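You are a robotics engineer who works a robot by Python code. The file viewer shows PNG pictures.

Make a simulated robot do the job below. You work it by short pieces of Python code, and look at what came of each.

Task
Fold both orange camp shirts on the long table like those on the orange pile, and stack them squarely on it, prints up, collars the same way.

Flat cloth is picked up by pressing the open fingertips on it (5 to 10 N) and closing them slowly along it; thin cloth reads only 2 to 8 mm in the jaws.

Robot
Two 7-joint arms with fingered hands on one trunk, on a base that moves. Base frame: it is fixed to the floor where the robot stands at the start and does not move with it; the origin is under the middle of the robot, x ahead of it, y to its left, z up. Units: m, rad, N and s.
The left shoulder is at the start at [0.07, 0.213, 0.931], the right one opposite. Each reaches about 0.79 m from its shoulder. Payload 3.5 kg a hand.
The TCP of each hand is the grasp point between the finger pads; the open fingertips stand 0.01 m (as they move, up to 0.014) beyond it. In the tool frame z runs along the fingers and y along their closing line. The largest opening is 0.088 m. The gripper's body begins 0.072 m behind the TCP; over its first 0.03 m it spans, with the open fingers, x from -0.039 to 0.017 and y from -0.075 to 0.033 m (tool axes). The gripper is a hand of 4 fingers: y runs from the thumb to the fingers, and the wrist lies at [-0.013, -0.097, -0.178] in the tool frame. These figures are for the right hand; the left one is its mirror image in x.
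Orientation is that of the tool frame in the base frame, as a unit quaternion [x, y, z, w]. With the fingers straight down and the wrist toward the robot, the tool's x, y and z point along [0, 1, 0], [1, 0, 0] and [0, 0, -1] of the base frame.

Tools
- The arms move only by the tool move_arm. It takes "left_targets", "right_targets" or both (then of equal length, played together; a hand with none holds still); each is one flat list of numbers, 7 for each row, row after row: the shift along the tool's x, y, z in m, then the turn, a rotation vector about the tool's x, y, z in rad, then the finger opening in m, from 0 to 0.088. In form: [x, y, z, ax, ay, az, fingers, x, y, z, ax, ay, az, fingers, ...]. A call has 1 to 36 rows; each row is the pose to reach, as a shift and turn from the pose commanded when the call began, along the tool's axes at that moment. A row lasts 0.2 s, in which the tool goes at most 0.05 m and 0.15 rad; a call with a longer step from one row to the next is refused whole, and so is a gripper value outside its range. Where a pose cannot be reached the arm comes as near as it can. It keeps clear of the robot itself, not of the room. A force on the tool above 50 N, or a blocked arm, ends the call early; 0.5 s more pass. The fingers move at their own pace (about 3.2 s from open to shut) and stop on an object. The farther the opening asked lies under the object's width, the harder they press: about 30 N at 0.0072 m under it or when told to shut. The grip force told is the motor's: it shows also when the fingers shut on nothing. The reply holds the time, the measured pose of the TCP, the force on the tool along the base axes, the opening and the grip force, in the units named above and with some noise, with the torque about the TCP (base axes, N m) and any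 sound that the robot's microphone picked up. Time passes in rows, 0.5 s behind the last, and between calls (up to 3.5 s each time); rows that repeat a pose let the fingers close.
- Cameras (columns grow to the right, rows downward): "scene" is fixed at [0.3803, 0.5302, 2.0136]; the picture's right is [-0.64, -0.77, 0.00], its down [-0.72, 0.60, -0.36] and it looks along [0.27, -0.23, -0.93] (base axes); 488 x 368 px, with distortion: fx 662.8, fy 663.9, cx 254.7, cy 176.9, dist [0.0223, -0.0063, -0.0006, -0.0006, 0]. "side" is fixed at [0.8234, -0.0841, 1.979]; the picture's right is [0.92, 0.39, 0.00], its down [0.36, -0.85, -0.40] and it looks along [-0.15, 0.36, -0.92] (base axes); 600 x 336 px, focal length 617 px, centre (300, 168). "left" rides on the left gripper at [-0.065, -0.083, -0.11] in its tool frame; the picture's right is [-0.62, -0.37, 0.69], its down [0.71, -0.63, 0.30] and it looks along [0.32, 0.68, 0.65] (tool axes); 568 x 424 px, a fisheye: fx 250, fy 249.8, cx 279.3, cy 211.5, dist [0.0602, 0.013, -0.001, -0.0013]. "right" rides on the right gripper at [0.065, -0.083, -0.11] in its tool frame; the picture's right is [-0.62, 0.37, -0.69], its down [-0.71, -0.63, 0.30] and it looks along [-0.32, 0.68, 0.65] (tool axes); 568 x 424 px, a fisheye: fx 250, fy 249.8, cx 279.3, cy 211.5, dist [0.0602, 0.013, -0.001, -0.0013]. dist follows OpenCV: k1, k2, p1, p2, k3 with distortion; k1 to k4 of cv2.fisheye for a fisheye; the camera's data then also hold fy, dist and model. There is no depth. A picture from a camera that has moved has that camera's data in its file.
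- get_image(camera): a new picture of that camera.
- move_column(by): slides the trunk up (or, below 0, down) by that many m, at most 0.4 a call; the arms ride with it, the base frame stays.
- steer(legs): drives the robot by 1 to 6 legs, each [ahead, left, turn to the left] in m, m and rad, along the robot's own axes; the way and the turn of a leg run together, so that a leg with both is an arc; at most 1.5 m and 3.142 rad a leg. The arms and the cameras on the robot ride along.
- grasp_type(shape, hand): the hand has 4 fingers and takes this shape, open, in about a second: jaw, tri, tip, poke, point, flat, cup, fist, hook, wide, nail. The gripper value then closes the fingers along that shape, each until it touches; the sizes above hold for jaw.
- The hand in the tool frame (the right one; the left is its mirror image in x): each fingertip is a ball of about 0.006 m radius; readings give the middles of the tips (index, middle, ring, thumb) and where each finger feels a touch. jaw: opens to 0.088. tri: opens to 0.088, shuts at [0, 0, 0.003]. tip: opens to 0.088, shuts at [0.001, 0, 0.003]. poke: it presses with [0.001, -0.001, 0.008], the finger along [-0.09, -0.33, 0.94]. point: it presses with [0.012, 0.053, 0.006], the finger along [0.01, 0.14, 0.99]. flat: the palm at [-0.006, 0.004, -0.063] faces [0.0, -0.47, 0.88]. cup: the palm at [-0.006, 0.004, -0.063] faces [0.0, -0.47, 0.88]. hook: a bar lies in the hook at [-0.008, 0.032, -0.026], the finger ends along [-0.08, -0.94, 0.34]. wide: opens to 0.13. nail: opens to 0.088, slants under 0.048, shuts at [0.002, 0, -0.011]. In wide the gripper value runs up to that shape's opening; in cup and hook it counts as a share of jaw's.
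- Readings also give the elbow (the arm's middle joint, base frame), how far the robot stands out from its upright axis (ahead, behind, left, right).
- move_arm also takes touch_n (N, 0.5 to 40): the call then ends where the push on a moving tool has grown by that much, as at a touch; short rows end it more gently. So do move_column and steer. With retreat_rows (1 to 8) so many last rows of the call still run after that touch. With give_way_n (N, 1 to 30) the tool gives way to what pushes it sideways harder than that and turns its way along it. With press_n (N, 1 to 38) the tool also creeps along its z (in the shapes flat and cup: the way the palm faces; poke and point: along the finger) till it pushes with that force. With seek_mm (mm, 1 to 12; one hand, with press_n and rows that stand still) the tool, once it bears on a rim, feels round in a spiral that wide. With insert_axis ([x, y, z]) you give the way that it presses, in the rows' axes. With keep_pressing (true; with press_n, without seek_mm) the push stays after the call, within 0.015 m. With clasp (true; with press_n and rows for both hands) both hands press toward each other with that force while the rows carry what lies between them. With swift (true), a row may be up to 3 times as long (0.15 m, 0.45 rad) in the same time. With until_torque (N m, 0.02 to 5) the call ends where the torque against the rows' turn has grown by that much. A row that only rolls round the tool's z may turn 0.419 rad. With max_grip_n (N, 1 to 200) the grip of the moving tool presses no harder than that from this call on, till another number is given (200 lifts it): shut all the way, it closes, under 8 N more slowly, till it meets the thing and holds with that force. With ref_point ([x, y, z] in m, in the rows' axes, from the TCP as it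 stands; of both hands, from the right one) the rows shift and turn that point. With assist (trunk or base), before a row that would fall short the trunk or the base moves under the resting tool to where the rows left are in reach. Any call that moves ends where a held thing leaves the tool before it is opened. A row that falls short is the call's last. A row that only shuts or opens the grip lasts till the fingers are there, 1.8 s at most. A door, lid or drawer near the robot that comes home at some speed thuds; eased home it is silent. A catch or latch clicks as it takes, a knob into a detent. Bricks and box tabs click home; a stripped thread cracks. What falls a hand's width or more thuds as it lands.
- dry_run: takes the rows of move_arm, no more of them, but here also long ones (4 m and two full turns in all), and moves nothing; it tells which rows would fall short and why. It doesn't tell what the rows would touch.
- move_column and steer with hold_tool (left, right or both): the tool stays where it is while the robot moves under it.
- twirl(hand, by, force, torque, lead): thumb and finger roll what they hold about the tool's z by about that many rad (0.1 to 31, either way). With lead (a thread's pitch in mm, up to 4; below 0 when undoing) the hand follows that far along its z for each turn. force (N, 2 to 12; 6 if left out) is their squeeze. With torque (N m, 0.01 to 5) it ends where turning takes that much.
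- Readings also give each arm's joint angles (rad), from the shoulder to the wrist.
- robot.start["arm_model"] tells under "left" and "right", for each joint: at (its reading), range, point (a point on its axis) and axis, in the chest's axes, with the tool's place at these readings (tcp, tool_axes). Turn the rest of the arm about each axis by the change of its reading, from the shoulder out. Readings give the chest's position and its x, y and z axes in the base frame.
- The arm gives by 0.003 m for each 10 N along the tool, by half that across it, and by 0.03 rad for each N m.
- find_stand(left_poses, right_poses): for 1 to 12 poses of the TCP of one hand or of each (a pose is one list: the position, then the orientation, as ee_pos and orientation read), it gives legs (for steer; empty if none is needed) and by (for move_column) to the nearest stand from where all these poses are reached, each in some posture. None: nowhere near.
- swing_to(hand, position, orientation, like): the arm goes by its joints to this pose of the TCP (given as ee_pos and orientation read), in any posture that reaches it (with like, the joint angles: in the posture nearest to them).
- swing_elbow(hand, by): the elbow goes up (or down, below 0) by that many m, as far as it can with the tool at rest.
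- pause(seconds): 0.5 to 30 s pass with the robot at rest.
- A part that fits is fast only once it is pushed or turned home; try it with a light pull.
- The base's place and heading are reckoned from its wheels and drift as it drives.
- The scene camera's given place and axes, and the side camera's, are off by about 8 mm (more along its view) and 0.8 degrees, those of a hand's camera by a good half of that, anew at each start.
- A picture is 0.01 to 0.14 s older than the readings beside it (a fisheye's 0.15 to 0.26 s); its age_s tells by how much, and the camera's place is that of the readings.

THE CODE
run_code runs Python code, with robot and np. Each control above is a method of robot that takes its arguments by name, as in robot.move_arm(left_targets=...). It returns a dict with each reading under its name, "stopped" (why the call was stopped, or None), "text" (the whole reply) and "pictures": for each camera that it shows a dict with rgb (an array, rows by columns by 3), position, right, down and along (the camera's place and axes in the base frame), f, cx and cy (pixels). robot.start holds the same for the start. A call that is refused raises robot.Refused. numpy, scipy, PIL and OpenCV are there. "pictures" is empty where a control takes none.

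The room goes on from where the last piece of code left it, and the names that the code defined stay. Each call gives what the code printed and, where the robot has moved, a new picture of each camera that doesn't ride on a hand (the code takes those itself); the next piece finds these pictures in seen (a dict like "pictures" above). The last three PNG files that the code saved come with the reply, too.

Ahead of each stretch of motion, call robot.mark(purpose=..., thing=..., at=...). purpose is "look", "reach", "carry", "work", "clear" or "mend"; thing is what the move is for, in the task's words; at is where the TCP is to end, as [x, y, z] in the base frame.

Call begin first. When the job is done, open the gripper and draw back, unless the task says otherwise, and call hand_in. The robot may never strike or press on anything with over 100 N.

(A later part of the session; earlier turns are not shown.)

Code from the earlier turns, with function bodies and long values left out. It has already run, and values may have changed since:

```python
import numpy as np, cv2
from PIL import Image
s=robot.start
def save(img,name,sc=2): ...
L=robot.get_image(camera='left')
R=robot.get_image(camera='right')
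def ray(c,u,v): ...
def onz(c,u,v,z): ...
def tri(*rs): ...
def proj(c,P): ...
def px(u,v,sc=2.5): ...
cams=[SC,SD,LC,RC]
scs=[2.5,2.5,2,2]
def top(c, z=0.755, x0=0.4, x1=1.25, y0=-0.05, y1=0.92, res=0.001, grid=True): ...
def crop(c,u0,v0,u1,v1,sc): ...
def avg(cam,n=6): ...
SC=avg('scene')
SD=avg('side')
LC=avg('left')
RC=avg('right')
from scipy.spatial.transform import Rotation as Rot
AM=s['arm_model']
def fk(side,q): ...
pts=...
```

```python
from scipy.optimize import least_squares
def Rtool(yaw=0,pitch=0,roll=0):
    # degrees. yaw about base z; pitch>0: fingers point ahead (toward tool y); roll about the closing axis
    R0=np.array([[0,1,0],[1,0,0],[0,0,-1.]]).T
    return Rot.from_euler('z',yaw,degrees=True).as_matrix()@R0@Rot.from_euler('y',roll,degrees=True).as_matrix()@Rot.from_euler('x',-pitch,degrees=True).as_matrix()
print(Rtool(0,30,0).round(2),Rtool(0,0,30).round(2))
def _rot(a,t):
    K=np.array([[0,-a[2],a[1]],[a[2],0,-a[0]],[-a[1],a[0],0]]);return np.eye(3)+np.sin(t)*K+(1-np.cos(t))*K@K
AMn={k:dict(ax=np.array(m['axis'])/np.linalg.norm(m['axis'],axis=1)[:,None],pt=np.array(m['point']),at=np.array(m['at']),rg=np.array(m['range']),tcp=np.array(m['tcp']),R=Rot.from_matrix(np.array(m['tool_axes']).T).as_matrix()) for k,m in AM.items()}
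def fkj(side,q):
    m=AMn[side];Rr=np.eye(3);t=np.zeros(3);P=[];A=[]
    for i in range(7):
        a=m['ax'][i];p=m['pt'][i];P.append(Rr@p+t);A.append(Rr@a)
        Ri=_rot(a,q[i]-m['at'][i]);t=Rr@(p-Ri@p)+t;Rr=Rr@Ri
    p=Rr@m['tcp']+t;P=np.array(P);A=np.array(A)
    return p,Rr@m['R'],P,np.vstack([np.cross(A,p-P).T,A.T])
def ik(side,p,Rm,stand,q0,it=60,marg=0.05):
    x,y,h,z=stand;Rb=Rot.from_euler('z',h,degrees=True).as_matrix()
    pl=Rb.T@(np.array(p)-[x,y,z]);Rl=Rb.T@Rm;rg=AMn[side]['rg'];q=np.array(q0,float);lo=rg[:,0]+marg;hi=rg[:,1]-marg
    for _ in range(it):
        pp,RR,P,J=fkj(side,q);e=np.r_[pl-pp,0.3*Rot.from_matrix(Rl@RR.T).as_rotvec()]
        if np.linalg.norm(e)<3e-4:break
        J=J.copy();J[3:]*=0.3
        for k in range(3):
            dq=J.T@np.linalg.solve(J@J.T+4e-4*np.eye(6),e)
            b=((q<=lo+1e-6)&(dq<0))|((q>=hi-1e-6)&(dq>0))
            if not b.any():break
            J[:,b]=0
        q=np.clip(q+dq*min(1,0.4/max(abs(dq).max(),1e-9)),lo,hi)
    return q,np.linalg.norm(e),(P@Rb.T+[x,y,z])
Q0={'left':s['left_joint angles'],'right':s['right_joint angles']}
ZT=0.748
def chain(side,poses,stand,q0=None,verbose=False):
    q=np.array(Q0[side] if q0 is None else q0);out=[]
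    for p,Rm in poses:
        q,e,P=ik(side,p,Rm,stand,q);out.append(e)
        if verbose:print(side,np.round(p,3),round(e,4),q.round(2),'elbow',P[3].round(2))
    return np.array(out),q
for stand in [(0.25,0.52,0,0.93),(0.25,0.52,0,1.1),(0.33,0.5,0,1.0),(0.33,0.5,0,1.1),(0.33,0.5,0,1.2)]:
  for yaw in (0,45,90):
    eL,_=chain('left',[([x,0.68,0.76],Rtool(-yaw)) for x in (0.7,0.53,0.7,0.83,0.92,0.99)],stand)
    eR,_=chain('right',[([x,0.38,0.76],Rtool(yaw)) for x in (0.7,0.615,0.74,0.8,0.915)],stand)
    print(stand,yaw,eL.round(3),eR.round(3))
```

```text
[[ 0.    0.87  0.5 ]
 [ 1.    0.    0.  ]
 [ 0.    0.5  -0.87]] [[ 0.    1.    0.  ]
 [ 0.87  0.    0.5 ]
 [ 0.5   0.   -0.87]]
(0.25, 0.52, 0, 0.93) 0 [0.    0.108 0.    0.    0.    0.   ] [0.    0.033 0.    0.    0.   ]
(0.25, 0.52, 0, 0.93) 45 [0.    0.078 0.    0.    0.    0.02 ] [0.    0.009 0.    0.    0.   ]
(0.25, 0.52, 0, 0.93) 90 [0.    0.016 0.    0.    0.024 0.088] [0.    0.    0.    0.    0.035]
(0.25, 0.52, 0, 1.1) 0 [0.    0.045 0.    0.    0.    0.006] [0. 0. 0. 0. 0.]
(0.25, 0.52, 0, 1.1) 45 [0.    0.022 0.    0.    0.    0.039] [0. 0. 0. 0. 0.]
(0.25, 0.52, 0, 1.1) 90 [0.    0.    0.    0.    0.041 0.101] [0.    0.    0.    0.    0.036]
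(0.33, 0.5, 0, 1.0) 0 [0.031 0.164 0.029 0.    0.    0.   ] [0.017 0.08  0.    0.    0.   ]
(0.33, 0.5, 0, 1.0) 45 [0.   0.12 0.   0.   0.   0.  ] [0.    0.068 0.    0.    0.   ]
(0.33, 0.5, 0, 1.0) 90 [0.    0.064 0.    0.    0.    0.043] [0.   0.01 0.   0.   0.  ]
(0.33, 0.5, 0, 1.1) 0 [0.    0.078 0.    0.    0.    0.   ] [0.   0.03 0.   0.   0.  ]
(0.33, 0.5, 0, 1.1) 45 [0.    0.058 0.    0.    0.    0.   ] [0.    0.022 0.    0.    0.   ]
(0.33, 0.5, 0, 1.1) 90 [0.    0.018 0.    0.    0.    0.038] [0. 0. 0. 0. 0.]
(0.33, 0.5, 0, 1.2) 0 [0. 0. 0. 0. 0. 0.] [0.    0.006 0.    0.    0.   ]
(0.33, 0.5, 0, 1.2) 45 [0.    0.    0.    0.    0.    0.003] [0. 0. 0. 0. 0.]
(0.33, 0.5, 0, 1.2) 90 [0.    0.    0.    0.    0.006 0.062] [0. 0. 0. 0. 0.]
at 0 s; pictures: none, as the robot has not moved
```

```python
def lean(Rm,ax,deg):
    return Rot.from_rotvec(np.array(ax,float)*np.radians(deg)).as_matrix()@Rm
# lean about +y by +deg: fingers point toward -x (hand leans to +x)
def arc(p0,p1,h,R0,R1,n=5):
    from scipy.spatial.transform import Slerp
    sl=Slerp([0,1],Rot.from_matrix([R0,R1]));out=[]
    for t in np.linspace(0,1,n):
        a=(1-np.cos(np.pi*t))/2
        out.append((np.array(p0)*(1-a)+np.array(p1)*a+[0,0,h*np.sin(np.pi*t)],sl(t).as_matrix()))
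    return out
Y=[0,1,0]
PL=arc([0.535,0.68,0.76],[0.82,0.68,0.78],0.12,Rtool(-60),lean(Rtool(-60),Y,35))+arc([0.99,0.695,0.76],[0.72,0.695,0.78],0.12,Rtool(-30),lean(Rtool(-30),Y,-35))
PR=arc([0.612,0.385,0.76],[0.742,0.385,0.78],0.05,Rtool(85),lean(Rtool(85),Y,35))+arc([0.915,0.385,0.76],[0.79,0.385,0.78],0.05,Rtool(80),lean(Rtool(80),Y,-35))
res=[]
for x in (0.26,0.29,0.32,0.35):
  for y in (0.46,0.52,0.58):
    for z in (1.08,1.13,1.18,1.23):
        st=(x,y,0,z);eL,_=chain('left',PL,st);eR,_=chain('right',PR,st)
        res.append((max(eL.max(),eR.max()),st,eL.argmax(),eL.max().round(3),eR.argmax(),eR.max().round(3)))
res.sort(key=lambda r:r[0])
for r in res[:12]:print(r)
chain('left',PL,res[0][1],verbose=True);chain('right',PR,res[0][1],verbose=True)
def pose7(p,Rm): return [float(v) for v in p]+[float(v) for v in Rot.from_matrix(Rm).as_quat()]
r=robot.find_stand(left_poses=[pose7(*PL[i]) for i in (0,2,4,5,7,9)],right_poses=[pose7(*PR[i]) for i in (0,2,4,5,7,9)]);print(r['text'])
```

```text
(np.float64(0.00016894703507922953), (0.35, 0.46, 0, 1.23), np.int64(3), np.float64(0.0), np.int64(5), np.float64(0.0))
(np.float64(0.0002840152529257541), (0.35, 0.52, 0, 1.23), np.int64(9), np.float64(0.0), np.int64(7), np.float64(0.0))
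(np.float64(0.0002883783350006319), (0.35, 0.58, 0, 1.23), np.int64(8), np.float64(0.0), np.int64(7), np.float64(0.0))
(np.float64(0.011951166773915554), (0.32, 0.58, 0, 1.18), np.int64(1), np.float64(0.012), np.int64(5), np.float64(0.0))
(np.float64(0.011981938667482966), (0.35, 0.46, 0, 1.18), np.int64(1), np.float64(0.012), np.int64(3), np.float64(0.0))
(np.float64(0.02822833143676062), (0.35, 0.52, 0, 1.18), np.int64(1), np.float64(0.028), np.int64(3), np.float64(0.0))
(np.float64(0.031603328968488796), (0.35, 0.58, 0, 1.18), np.int64(1), np.float64(0.032), np.int64(6), np.float64(0.0))
(np.float64(0.03298719321351405), (0.32, 0.52, 0, 1.13), np.int64(1), np.float64(0.033), np.int64(3), np.float64(0.0))
(np.float64(0.03459917483339034), (0.29, 0.52, 0, 1.23), np.int64(5), np.float64(0.035), np.int64(5), np.float64(0.031))
(np.float64(0.03536107530997673), (0.29, 0.58, 0, 1.23), np.int64(5), np.float64(0.035), np.int64(5), np.float64(0.035))
(np.float64(0.03577532584613241), (0.35, 0.46, 0, 1.13), np.int64(1), np.float64(0.036), np.int64(4), np.float64(0.0))
(np.float64(0.03644673109022369), (0.32, 0.58, 0, 1.13), np.int64(1), np.float64(0.036), np.int64(8), np.float64(0.0))
left [0.535 0.68  0.76 ] 0.0 [ 1.31  0.61 -0.23  2.15 -1.16  0.38 -2.32] elbow [0.64 0.85 1.14]
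left [0.577 0.68  0.848] 0.0001 [ 1.82  0.41 -0.48  2.38 -0.97  0.23 -1.94] elbow [0.68 0.8  1.27]
left [0.678 0.68  0.89 ] 0.0 [ 2.06  0.16 -0.45  2.11 -0.86 -0.12 -1.29] elbow [0.69 0.73 1.34]
left [0.778 0.68  0.862] 0.0002 [ 1.85  0.2  -0.28  1.48 -0.83 -0.49 -0.85] elbow [0.7  0.74 1.29]
left [0.82 0.68 0.78] 0.0001 [ 1.33  0.31  0.11  0.64 -0.78 -0.97 -0.6 ] elbow [0.68 0.76 1.14]
left [0.99  0.695 0.76 ] 0.0002 [ 1.26  0.21  0.04  0.46 -0.46 -0.26 -0.49] elbow [0.68 0.73 1.12]
left [0.95  0.695 0.848] 0.0 [ 1.77  0.18 -0.18  1.35 -0.57  0.25 -0.66] elbow [0.71 0.73 1.26]
left [0.855 0.695 0.89 ] 0.0 [ 1.94  0.23 -0.29  1.92 -0.89  0.64 -1.13] elbow [0.69 0.75 1.31]
left [0.76  0.695 0.862] 0.0 [ 1.6   0.64 -0.11  2.12 -1.41  0.67 -2.12] elbow [0.65 0.85 1.21]
left [0.72  0.695 0.78 ] 0.0 [ 0.89  0.88  0.55  1.8  -1.41  0.4  -2.44] elbow [0.56 0.89 1.09]
right [0.612 0.385 0.76 ] 0.0 [ 1.27  0.69  0.76  2.05  0.06  0.31 -2.18] elbow [0.64 0.07 1.14]
right [0.631 0.385 0.798] 0.0 [ 1.43  0.68  0.81  2.04  0.25  0.1  -1.94] elbow [0.65 0.08 1.18]
right [0.677 0.385 0.82 ] 0.0 [ 1.51  0.62  0.87  1.84  0.36 -0.23 -1.79] elbow [0.67 0.09 1.2 ]
right [0.723 0.385 0.812] 0.0 [ 1.47  0.48  0.89  1.49  0.4  -0.57 -1.75] elbow [0.69 0.13 1.18]
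right [0.742 0.385 0.78 ] 0.0 [ 1.33  0.31  0.86  1.09  0.41 -0.88 -1.74] elbow [0.69 0.18 1.14]
right [0.915 0.385 0.76 ] 0.0001 [ 1.26  0.17  0.87  0.67  0.19 -0.65 -1.91] elbow [0.69 0.22 1.12]
right [0.897 0.385 0.798] 0.0 [ 1.43  0.39  0.9   1.21  0.16 -0.28 -1.97] elbow [0.69 0.15 1.17]
right [0.852 0.385 0.82 ] 0.0 [ 1.5   0.56  0.86  1.61  0.08  0.06 -2.08] elbow [0.68 0.11 1.19]
right [0.808 0.385 0.812] 0.0 [ 1.43  0.64  0.81  1.83 -0.12  0.33 -2.31] elbow [0.66 0.09 1.18]
right [0.79  0.385 0.78 ] 0.0 [ 1.25  0.63  0.76  1.8  -0.43  0.43 -2.6 ] elbow [0.65 0.09 1.13]
legs: [[0.45, 0.45, 0.0]]
by: 0.3
at 0 s; pictures: scene, side
```

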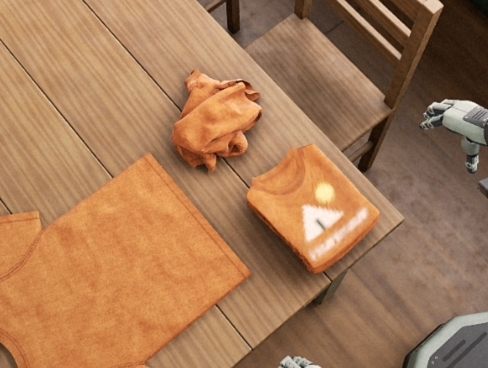

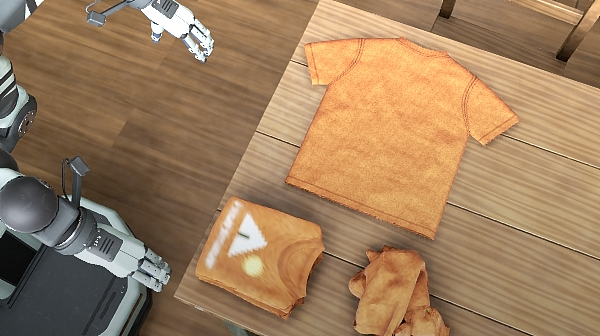

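```python
feat={'tablecorner':([(1011,547),(436,741),(1013,141),(257,578)],0),
'hemnear':([(627,686),(712,456),(711,329),(113,233)],0.003),
'hemfar':([(373,381),(1086,599),(577,218),(349,129)],0.003),
'seam2':([(830,702),(545,524),(882,304),(82,403)],0),
'seam1':([(632,873),(640,327),(719,477),None],0),
'armpitfar':([(104,574),(1172,336),None,None],0.003),
'sleevefar':([(96,528),(1209,363),(467,333),None],0.003),
'seamshirtn':([(541,762),(750,369),(654,400),None],0),
'seamshirtf':([(281,444),(1117,506),(533,259),(310,82)],0),
'sun':([(811,482),(632,665),(813,130),(287,360)],None)}
def adj(c,d):
    c=dict(c);Rd=Rot.from_rotvec(d[3:]).as_matrix()
    c['position']=np.array(c['position'])+d[:3]
    for k in('right','down','along'):c[k]=Rd@np.array(c[k])
    return c
cams=[SC,SD,LC,RC];keys=list(feat)
P0=np.array([tri(*[ray(c,*px(*p,sc)) for c,p,sc in zip(cams,feat[k][0],scs) if p])[0] for k in keys])
def resid(x):
    D=x[:24].reshape(4,6);zt=x[24];P=x[25:].reshape(-1,3);r=[]
    for i in range(4):
        sp,sr=(0.006,0.008) if i<2 else (0.004,0.007)
        r+=list(D[i,:3]/sp)+list(D[i,3:]/sr);c=adj(cams[i],D[i])
        for j,k in enumerate(keys):
            p=feat[k][0][i]
            if p:r+=list((proj(c,P[j])[0]-px(*p,scs[i]))/0.8)
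    for j,k in enumerate(keys):
        if feat[k][1] is not None:r.append((P[j,2]-zt-feat[k][1])/0.001)
    return np.array(r)
o=least_squares(resid,np.r_[np.zeros(24),0.75,P0.ravel()]);D=o.x[:24].reshape(4,6)
print(D.round(4),o.x[24],np.abs(o.fun).max());print(dict(zip(keys,o.x[25:].reshape(-1,3).round(4).tolist())))
DC={'scene':D[0],'side':D[1]}
ZT=float(o.x[24])
def cam(name,n=3):
    c=avg(name,n)
    return adj(c,DC[name]) if name in DC else c
SC0=adj(SC,D[0]);SD0=adj(SD,D[1])
save(top(SD0,ZT+0.003,0.45,1.1,0.0,0.9,0.0007),'a.png',1)
for n,uv in dict(hemN=(712,456),hemF=(1086,599),pitN=(820,212),pitF=(1172,336),slN_top=(761,112),slN_bot=(780,211),slF_top=(1298,298),slF_bot=(1209,363),colN=(1006,92),colF=(1117,130),shN=(907,97),shF=(1189,191)).items():
    print(n,onz(SD0,*px(*uv),ZT+0.003).round(3))
```

```text
[[-0.0013  0.0012  0.0004 -0.0014  0.0033  0.0038]
 [ 0.     -0.0007 -0.0006 -0.006   0.003  -0.0062]
 [ 0.0025  0.0001 -0.0005 -0.0056  0.009   0.0043]
 [-0.002  -0.0004  0.0006  0.0001  0.0008 -0.0007]] 0.7462671101055375 2.8352298863795866
{'tablecorner': [0.4898, 0.0454, 0.7461], 'hemnear': [0.5993, 0.3537, 0.7495], 'hemfar': [0.9305, 0.3544, 0.7485], 'seam2': [0.489, 0.2424, 0.7459], 'seam1': [0.4875, 0.4416, 0.746], 'armpitfar': [0.93, 0.6153, 0.7493], 'sleevefar': [0.9667, 0.6006, 0.7495], 'seamshirtn': [0.5956, 0.4424, 0.7464], 'seamshirtf': [0.9335, 0.4436, 0.7473], 'sun': [0.6207, 0.1509, 0.8038]}
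hemN [0.598 0.353 0.749]
hemF [0.933 0.355 0.749]
pitN [0.594 0.613 0.749]
pitF [0.929 0.615 0.749]
slN_top [0.502 0.693 0.749]
slN_bot [0.56  0.6   0.749]
slF_top [1.022 0.694 0.749]
slF_bot [0.966 0.602 0.749]
colN [0.709 0.803 0.749]
colF [0.819 0.803 0.749]
shN [0.624 0.762 0.749]
shF [0.901 0.764 0.749]
at 0 s; pictures: a.png
```

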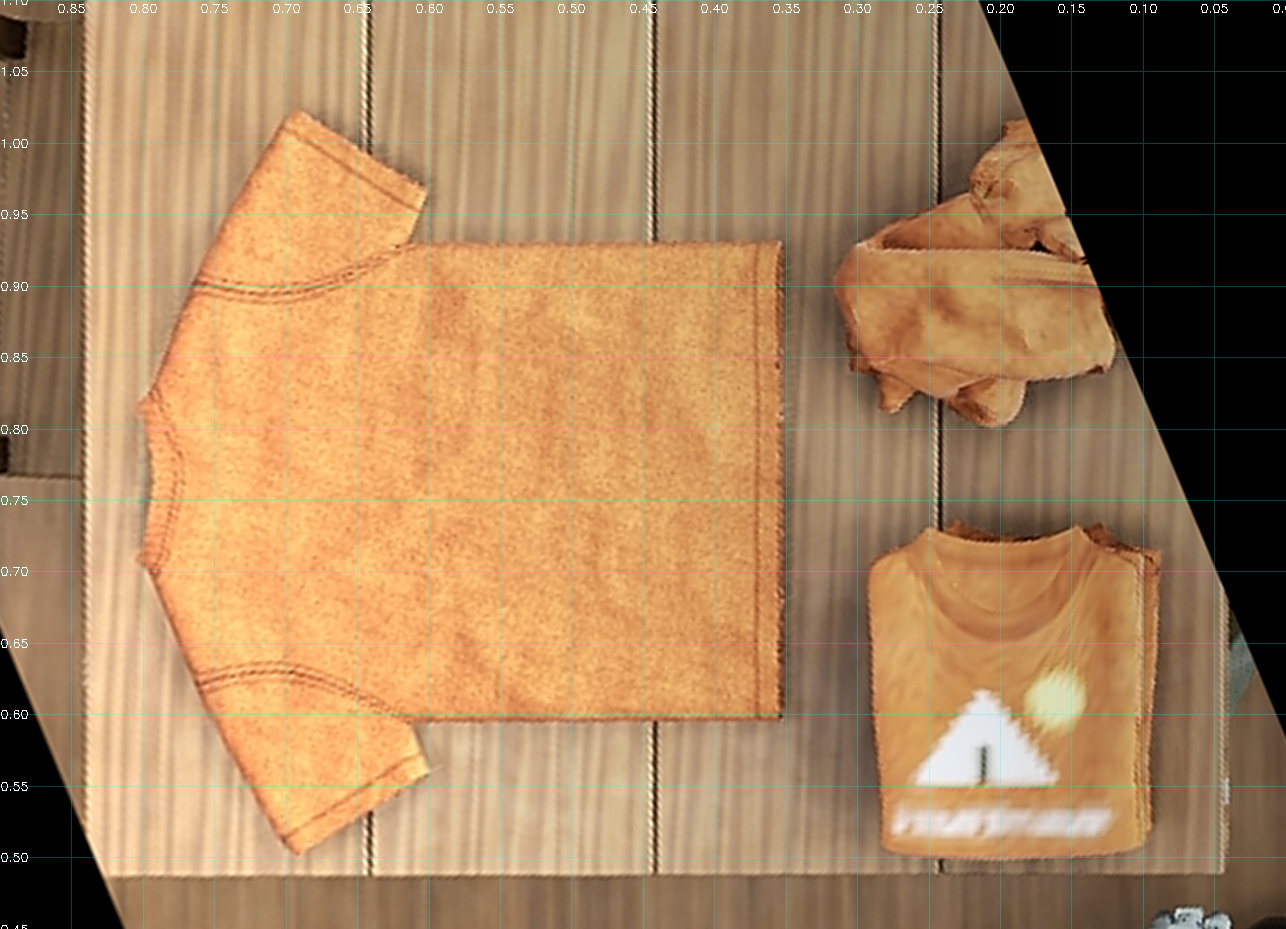

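```python
from scipy.spatial.transform import Slerp
ST={'r':s}; CMD={}
def meas(side,r=None):
    r=r or ST['r'];return np.array(r[side+'_ee_pos']),Rot.from_quat(r[side+'_orientation']).as_matrix()
GR={'left':0.088,'right':0.088}
def sync(r,sides=('left','right')):
    ST['r']=r
    for sd in sides:CMD[sd]=meas(sd,r)
sync(s)
def brief(r):
    print('t',r['time'],'stopped:',r['stopped'])
    for sd in('left','right'):
        print(' ',sd,r[sd+'_ee_pos'],'F',r[sd+'_force'],'w',r[sd+'_grip_width'],'gf',r[sd+'_gripper_force'],'q',np.round(r[sd+'_joint angles'],2).tolist())
robot.mark(purpose='reach',thing='flat orange camp shirt',at=[0.70,0.90,1.02])
r=robot.move_column(by=0.28,hold_tool='both');print(r['text']);sync(r)
r=robot.steer(legs=[[0.335,0.485,0.0]]);print(r['text']);sync(r)
```

```text
time: 4.7
left_ee_pos: [0.3669, 0.4278, 1.0159]
left_orientation: [0.707, 0.707, -0.003, 0.001]
left_force: [0.3, -0.1, -0.2]
left_ft_torque: [-0.01, 0.02, -0.01]
left_grip_width: 0.0876
left_gripper_force: 0.1
left_shape: jaw
left_fingertips: [[-0.0047, 0.049, 0.0024], [0.0096, 0.0506, 0.0033], [0.0232, 0.0494, -0.0002], [0.0007, -0.0498, 0.0013]]
left_joint angles: [2.356, 0.162, -1.203, 2.236, -1.178, 0.124, -0.775]
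left_elbow: [0.2799, 0.2869, 1.4059]
right_ee_pos: [0.5045, 0.0348, 1.0724]
right_orientation: [0.708, 0.707, -0.005, -0.003]
right_force: [-0.1, 0.0, 0.0]
right_ft_torque: [0.0, -0.01, 0.0]
right_grip_width: 0.0877
right_gripper_force: 0.0
right_shape: jaw
right_fingertips: [[0.0047, 0.0494, 0.0016], [-0.0093, 0.0495, 0.0033], [-0.0233, 0.0502, 0.0001], [0.0002, -0.0497, 0.0007]]
right_joint angles: [2.393, -0.096, 0.956, 1.731, 0.923, -0.089, 0.225]
right_elbow: [0.281, -0.1609, 1.4128]
trunk travel left (down, up): [-0.774, 0.066]
robot x, y, heading: [0.0028, -0.0029, -0.001]
stands out: [0.57, 0.26, 0.5, 0.27]
chest position: [0.0034, 0.0019, 1.2102]
chest axes: [[1.0, 0.0, -0.0029], [0.0, 1.0, -0.0016], [0.0029, 0.0016, 1.0]]
time: 8.2
left_ee_pos: [0.6995, 0.9095, 1.018]
left_orientation: [0.705, 0.709, -0.001, 0.0]
left_force: [0.3, 0.1, -0.1]
left_ft_torque: [-0.01, 0.03, -0.02]
left_grip_width: 0.0876
left_gripper_force: 0.1
left_shape: jaw
left_fingertips: [[-0.0047, 0.049, 0.0024], [0.0096, 0.0506, 0.0033], [0.0232, 0.0494, -0.0002], [0.0007, -0.0498, 0.0013]]
left_joint angles: [2.358, 0.159, -1.204, 2.238, -1.178, 0.122, -0.775]
left_elbow: [0.6139, 0.769, 1.407]
right_ee_pos: [0.8387, 0.5171, 1.0735]
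right_orientation: [0.705, 0.709, -0.005, -0.004]
right_force: [-0.1, 0.0, -0.2]
right_ft_torque: [0.0, -0.04, -0.01]
right_grip_width: 0.0877
right_gripper_force: 0.0
right_shape: jaw
right_fingertips: [[0.0047, 0.0494, 0.0016], [-0.0093, 0.0495, 0.0033], [-0.0233, 0.0502, 0.0001], [0.0002, -0.0497, 0.0007]]
right_joint angles: [2.395, -0.093, 0.958, 1.735, 0.923, -0.089, 0.227]
right_elbow: [0.617, 0.32, 1.413]
trunk travel left (down, up): [-0.773, 0.067]
robot x, y, heading: [0.3325, 0.4776, 0.011]
stands out: [0.57, 0.26, 0.5, 0.27]
chest position: [0.3387, 0.4815, 1.2102]
chest axes: [[1.0, 0.0063, -0.0023], [-0.0063, 1.0, -0.0003], [0.0023, 0.0003, 1.0]]
at 8 s; pictures: scene, side
```

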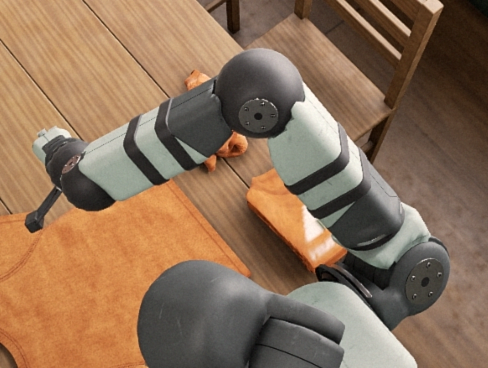

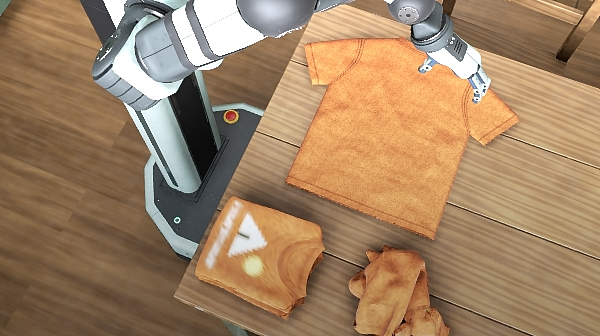

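```python
def rows_from(side,poses):
    p0,R0=CMD[side];out=[]
    for p,Rm,g in poses:
        out+=list(R0.T@(np.array(p)-p0))+list(Rot.from_matrix(R0.T@Rm).as_rotvec())+[float(np.clip(g,0,0.13))]
    return [float(v) for v in out]
def path(side,wps,n,ease=True,smooth=True):
    # wps: list of (p,R,g) after the present command; spline through them, n rows
    from scipy.interpolate import PchipInterpolator,CubicSpline
    P=np.array([CMD[side][0]]+[w[0] for w in wps],float);Rs=Rot.from_matrix([CMD[side][1]]+[w[1] for w in wps]);G=[GR[side]]+[w[2] for w in wps]
    d=np.maximum(np.linalg.norm(np.diff(P,axis=0),axis=1),(Rs[:-1].inv()*Rs[1:]).magnitude()/3)+1e-6
    u=np.r_[0,np.cumsum(d)];u/=u[-1]
    if len(wps[0])>3:u=np.array([0]+[w[3] for w in wps],float)
    t=np.arange(1,n+1)/n
    if ease:t=0.6*t+0.4*(1-np.cos(np.pi*t))/2
    t=np.clip(t,0,1)
    pp=PchipInterpolator(u,P)(t) if smooth else np.stack([np.interp(t,u,P[:,i]) for i in range(3)],1)
    RR=Slerp(u,Rs)(t).as_matrix();gg=np.interp(t,u,G)
    return list(zip(pp,RR,gg))
def okstep(side,ps,ml=0.047,ma=0.143):
    p,Rm=CMD[side]
    for q,Rq,g in ps:
        if np.linalg.norm(q-p)>ml or Rot.from_matrix(Rm.T@Rq).magnitude()>ma:return False
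        p,Rm=q,Rq
    return True
def plan(left=None,right=None,v=0.047,nmin=2,**k):
    W={sd:w for sd,w in(('left',left),('right',right)) if w}
    for n in range(nmin,140):
        ps={sd:path(sd,w,n,**k) for sd,w in W.items()}
        if all(okstep(sd,ps[sd],v) for sd in ps):return ps
    raise Exception('too long')
def dry(ps):
    n=len(next(iter(ps.values())));idx=np.unique(np.linspace(0,n-1,min(n,36)).round().astype(int))
    r=robot.dry_run(**{sd+'_targets':rows_from(sd,[p[i] for i in idx]) for sd,p in ps.items()});print(n,'rows; dry:',r['text']);return r
def run(ps,quiet=False,**k):
    n=len(next(iter(ps.values())));nc=int(np.ceil(n/36));m=int(np.ceil(n/nc))
    for i in range(0,n,m):
        r=robot.move_arm(**{sd+'_targets':rows_from(sd,p[i:i+m]) for sd,p in ps.items()},**k);ST['r']=r
        for sd,p in ps.items():
            e=p[min(i+m,n)-1];GR[sd]=e[2];mp,mR=meas(sd,r)
            if r['stopped'] or 'press_n' in k or np.linalg.norm(mp-e[0])>0.008:CMD[sd]=(mp,mR)
            else:CMD[sd]=(np.array(e[0],float),e[1])
        if r['stopped']:break
    if not quiet:brief(r)
    extra=[l for l in r['text'].split('\n') if not l.startswith(('left_','right_','time','trunk','robot x','stands','chest'))]
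    if extra:print('\n'.join(extra))
    return r
def tips(side,r=None):
    r=r or ST['r'];p,Rm=meas(side,r);return np.array(r[side+'_fingertips'])@Rm.T+p
def mark_pts(c,P,sc=2,col=(0,255,0)):
    im=np.asarray(Image.fromarray(c['rgb'].astype(np.uint8)).resize((int(c['rgb'].shape[1]*sc),int(c['rgb'].shape[0]*sc)),Image.BICUBIC)).copy()
    for u,v in proj(c,P):
        if abs(u)<3000 and abs(v)<3000:cv2.drawMarker(im,(int(round((u+.5)*sc-.5)),int(round((v+.5)*sc-.5))),col,cv2.MARKER_CROSS,9,1)
    return im
lc=adj(avg('left',3),np.zeros(6));rc=avg('right',3);sd_=cam('side')
save(np.hstack([top(lc,ZT+0.003,0.45,1.1,0.2,0.9),top(rc,ZT+0.003,0.45,1.1,0.2,0.9)]),'a.png',1)
im=mark_pts(sd_,tips('right'),6);save(im[0:700,2300:3100],'b.png',1)
```

```text
at 8 s; pictures: a.png, b.png
```

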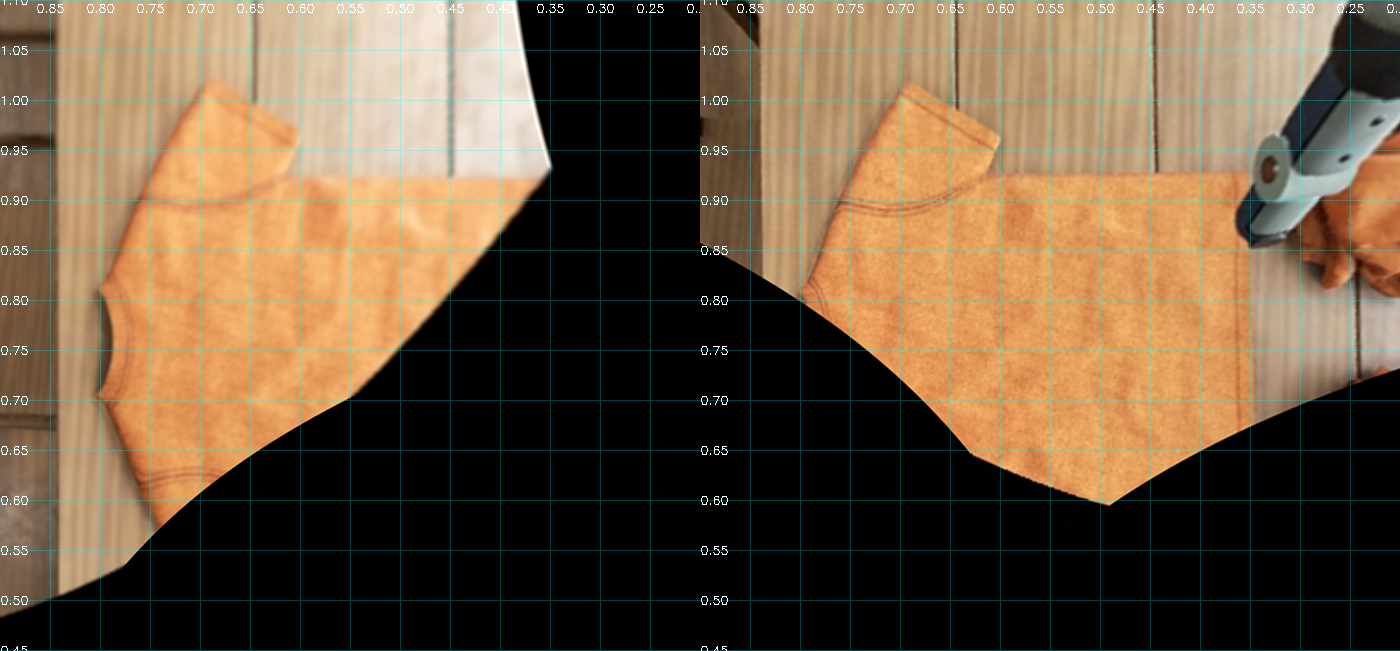

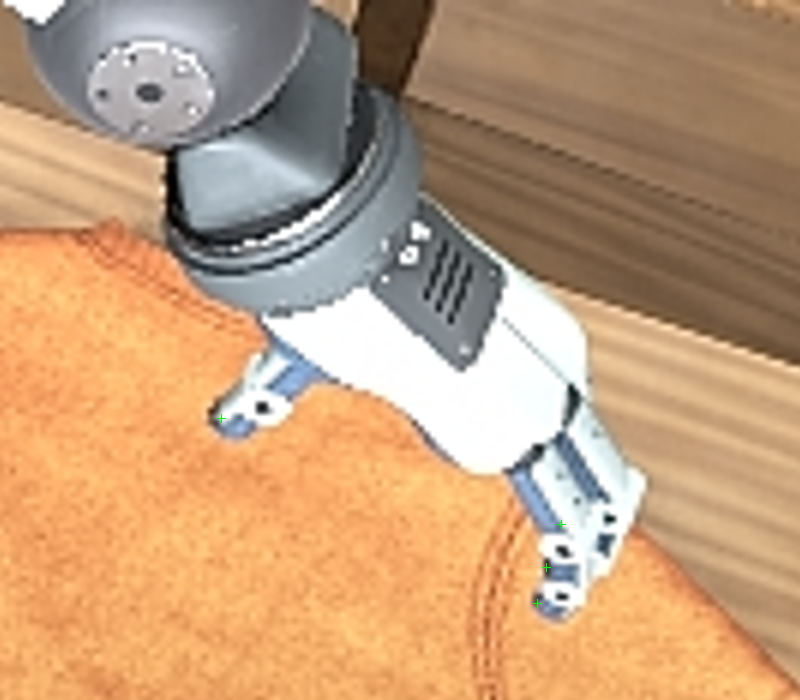

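```python
OFF=np.array([-0.004,0.0,0])
def V(x,y,z): return np.array([x,y,z],float)+OFF
gL=V(0.536,0.670,0.778);gR=V(0.613,0.389,0.778)
RL=Rtool(-58);RR_=Rtool(88)
ps=plan(left=[(V(0.65,0.76,0.86),Rtool(-35),0.055),(gL+[0.01,0.005,0.025],RL,0.042),(gL,RL,0.042)],
        right=[(V(0.71,0.43,0.89),Rtool(55),0.055),(gR+[0.005,0,0.025],RR_,0.042),(gR,RR_,0.042)])
r=dry(ps)
```

```text
14 rows; dry: every row is in reach
left fingertips at the last pose, as now bent (base frame): [[0.553, 0.626, 0.776], [0.566, 0.632, 0.775], [0.577, 0.64, 0.778], [0.505, 0.712, 0.777]]
right fingertips at the last pose, as now bent (base frame): [[0.606, 0.438, 0.776], [0.62, 0.439, 0.775], [0.634, 0.438, 0.778], [0.607, 0.339, 0.777]]
at 8 s; pictures: scene, side
```

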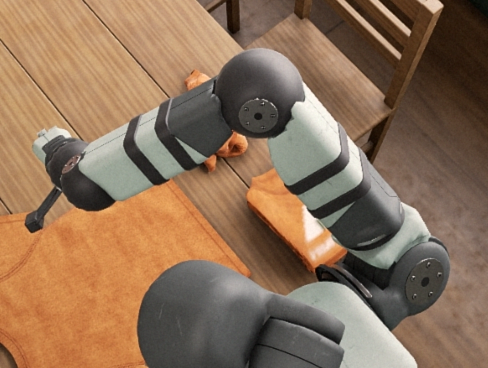

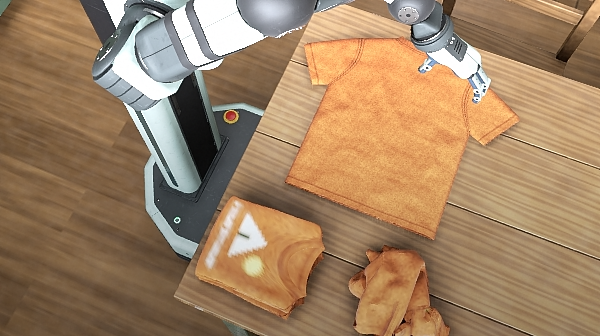

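```python
robot.mark(purpose='reach',thing='near sleeve and hem corner of the flat shirt',at=gR.tolist())
r=run(ps)
def hands(name='h.png',sc=1.4):
    global lc,rc
    lc=avg('left',2);rc=avg('right',2)
    save(np.hstack([lc['rgb'],rc['rgb']]),name,sc)
hands()
print(tips('left').round(3),tips('right').round(3))
save(np.hstack([top(lc,ZT+0.003,0.45,0.7,0.55,0.8,0.0004),top(rc,ZT+0.003,0.5,0.75,0.28,0.53,0.0004)]),'a.png',1)
```

```text
t 11.4 stopped: None
  left [0.5329, 0.6698, 0.7774] F [0.1, -0.2, 0.2] w 0.0423 gf 0.0 q [1.4, 0.57, -0.22, 2.35, -1.18, 0.49, -2.39]
  right [0.6101, 0.3896, 0.778] F [-0.2, 0.2, 0.2] w 0.0411 gf 0.1 q [1.63, 0.52, 0.36, 2.15, -0.2, 0.25, -2.05]
left joints allow a turn about the tool's z of: [1.92, -0.524]
right joints allow a turn about the tool's z of: [1.047, -1.92]
[[0.543 0.644 0.774]
 [0.555 0.652 0.774]
 [0.567 0.659 0.778]
 [0.518 0.694 0.774]] [[0.606 0.417 0.775]
 [0.62  0.416 0.775]
 [0.633 0.416 0.778]
 [0.609 0.363 0.776]]
at 11 s; pictures: scene, side, h.png, a.png
```

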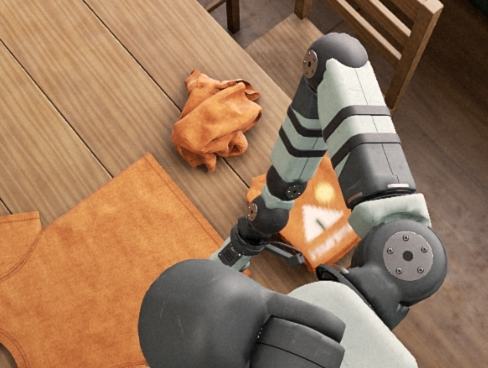

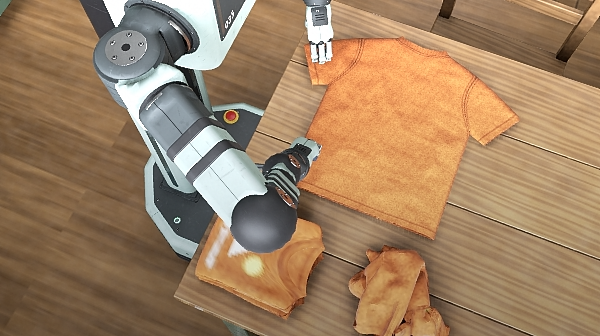

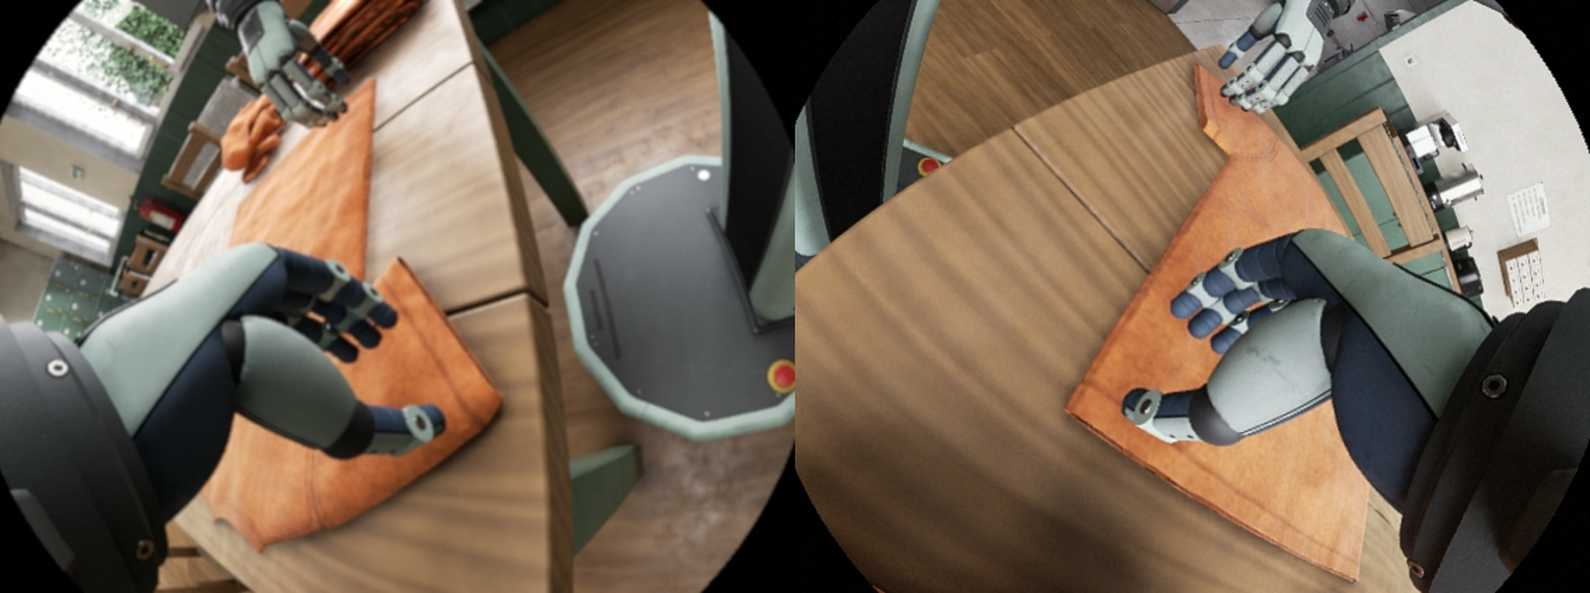

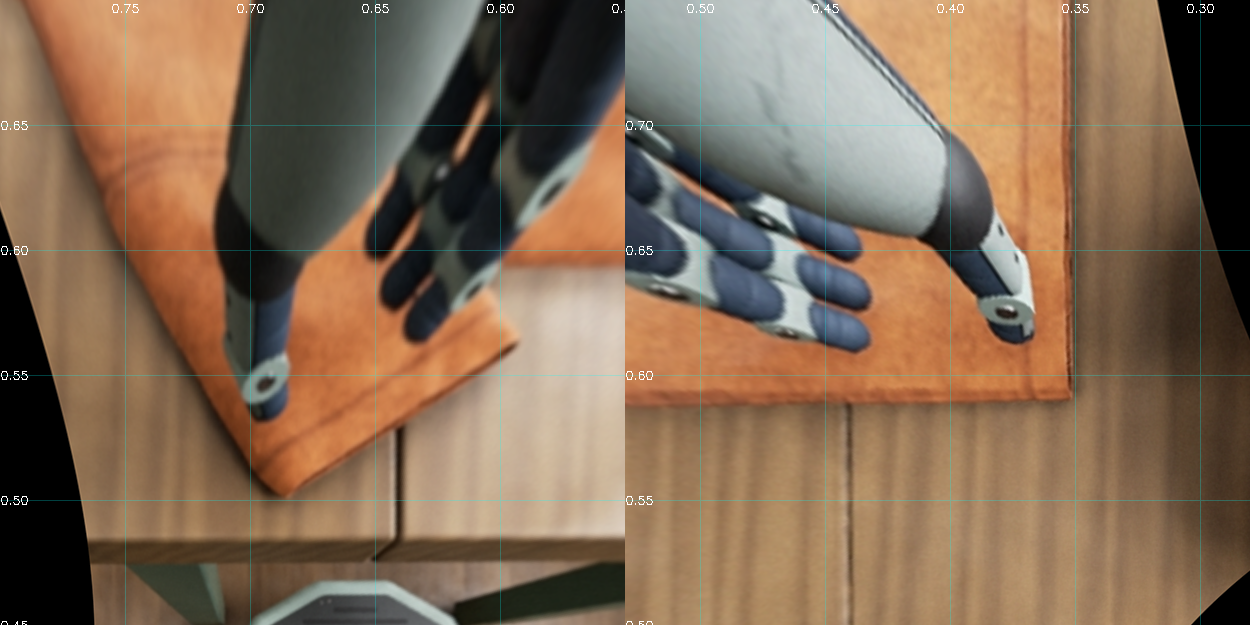

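```python
def pinch_rows(side,p,g0,shift=0.0,nd=2,nw=5,step=0.005,nh=3,Rm=None):
    p0,R0=CMD[side];Rm=R0 if Rm is None else Rm;out=[]
    for i in range(nd):out.append((p0+(np.array(p)-p0)*(i+1)/nd,Rm,g0))
    out+=[(np.array(p),Rm,g0)]*nw
    n=int(np.ceil(g0/step));d=Rm[:,1].copy();d[2]=0;d/=np.linalg.norm(d)
    for i in range(n):out.append((np.array(p)+d*shift*min(1,(i+1)/(n-1)),Rm,g0*(1-(i+1)/n)))
    out+=[out[-1]]*nh
    return out
pL=CMD['left'][0]+[0.003,-0.005,-0.010];pR=CMD['right'][0]+[-0.004,0,-0.010]
robot.mark(purpose='reach',thing='near sleeve and hem corner of the flat shirt',at=pR.tolist())
r=run({'left':pinch_rows('left',pL,0.042,0.012),'right':pinch_rows('right',pR,0.042,0.016)},press_n=7)
print(r['text'])
hands()
```

```text
t 15.7 stopped: None
  left [0.5415, 0.6547, 0.7604] F [0.9, 0.7, 6.0] w 0.0048 gf 30.3 q [1.36, 0.52, -0.14, 2.28, -1.14, 0.54, -2.3]
  right [0.6065, 0.4061, 0.761] F [0.5, -0.3, 7.5] w 0.0049 gf 29.6 q [1.55, 0.46, 0.4, 2.1, -0.22, 0.28, -2.03]
left joints allow a turn about the tool's z of: [2.269, -0.524]
right joints allow a turn about the tool's z of: [1.047, -1.92]
time: 15.7
left_ee_pos: [0.5415, 0.6547, 0.7604]
left_orientation: [0.962, 0.275, 0.0, 0.003]
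left_force: [0.9, 0.7, 6.0]
left_mean force: [0.62, 1.28, 7.34]
left_ft_torque: [-0.06, 0.03, -0.02]
left_grip_width: 0.0048
left_gripper_force: 30.3
left_shape: jaw
left_fingertips: [[-0.0044, 0.0091, 0.0029], [0.0097, 0.0061, 0.002], [0.0232, 0.0027, 0.0007], [-0.0019, -0.0014, -0.0001]]
left_joint angles: [1.363, 0.517, -0.143, 2.276, -1.138, 0.541, -2.302]
left_elbow: [0.647, 0.845, 1.129]
right_ee_pos: [0.6065, 0.4061, 0.761]
right_orientation: [0.017, 1.0, 0.002, -0.002]
right_force: [0.5, -0.3, 7.5]
right_mean force: [-0.3, -1.32, 7.92]
right_ft_torque: [0.07, -0.02, -0.03]
right_grip_width: 0.0049
right_gripper_force: 29.6
right_shape: jaw
right_fingertips: [[0.0057, 0.0104, 0.0043], [-0.0091, 0.0067, 0.0032], [-0.0231, 0.004, 0.0006], [0.0017, -0.0014, -0.0014]]
right_joint angles: [1.552, 0.463, 0.398, 2.098, -0.216, 0.278, -2.033]
right_elbow: [0.676, 0.1489, 1.1779]
left joints allow a turn about the tool's z of: [2.269, -0.524]
right joints allow a turn about the tool's z of: [1.047, -1.92]
trunk travel left (down, up): [-0.773, 0.067]
robot x, y, heading: [0.3326, 0.4777, 0.011]
stands out: [0.41, 0.26, 0.43, 0.4]
chest position: [0.3382, 0.4814, 1.2099]
chest axes: [[1.0, 0.0064, -0.002], [-0.0064, 1.0, -0.0003], [0.002, 0.0003, 1.0]]
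at 16 s; pictures: scene, side, h.png
```

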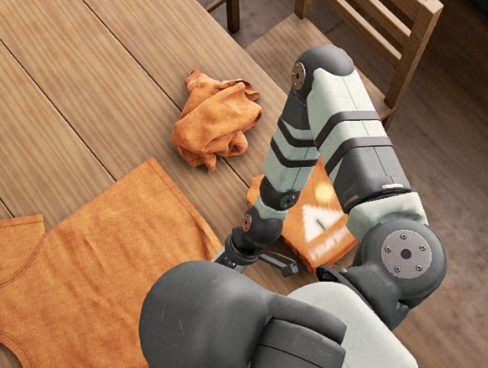

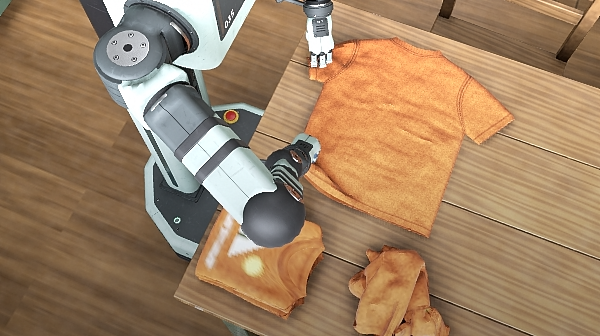

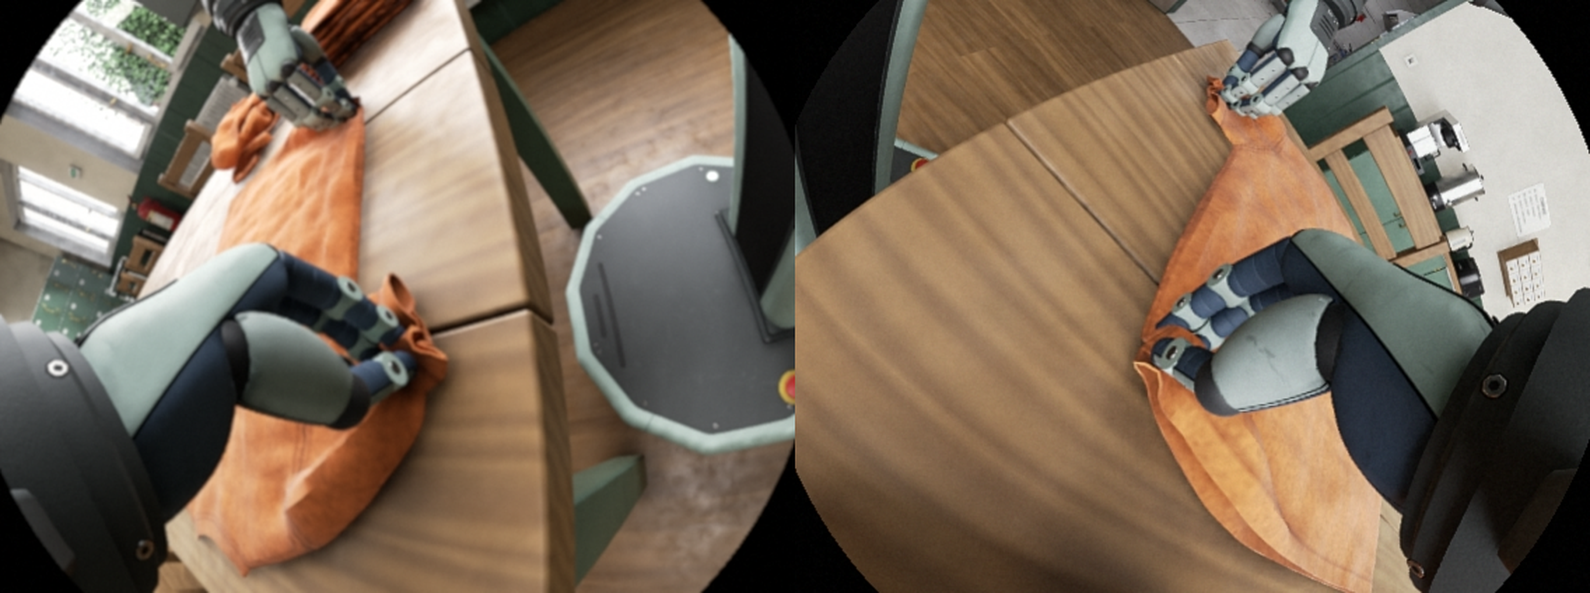

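```python
def view(name='t.png',x0=0.45,x1=1.1,y0=0.0,y1=0.9,res=0.0008,z=None,which='side'):
    global sd_,sc_
    z=ZT+0.004 if z is None else z
    if which in('side','both'):sd_=cam('side');a=top(sd_,z,x0,x1,y0,y1,res)
    if which in('scene','both'):sc_=cam('scene');b=top(sc_,z,x0,x1,y0,y1,res)
    save(a if which=='side' else b if which=='scene' else np.hstack([a,b]),name,1)
view(y0=0.28,res=0.0007)
save(np.hstack([crop(lc,200,150,380,330,4),crop(rc,200,170,380,350,4)]),'a.png',1)
```

```text
at 16 s; pictures: t.png, a.png
```

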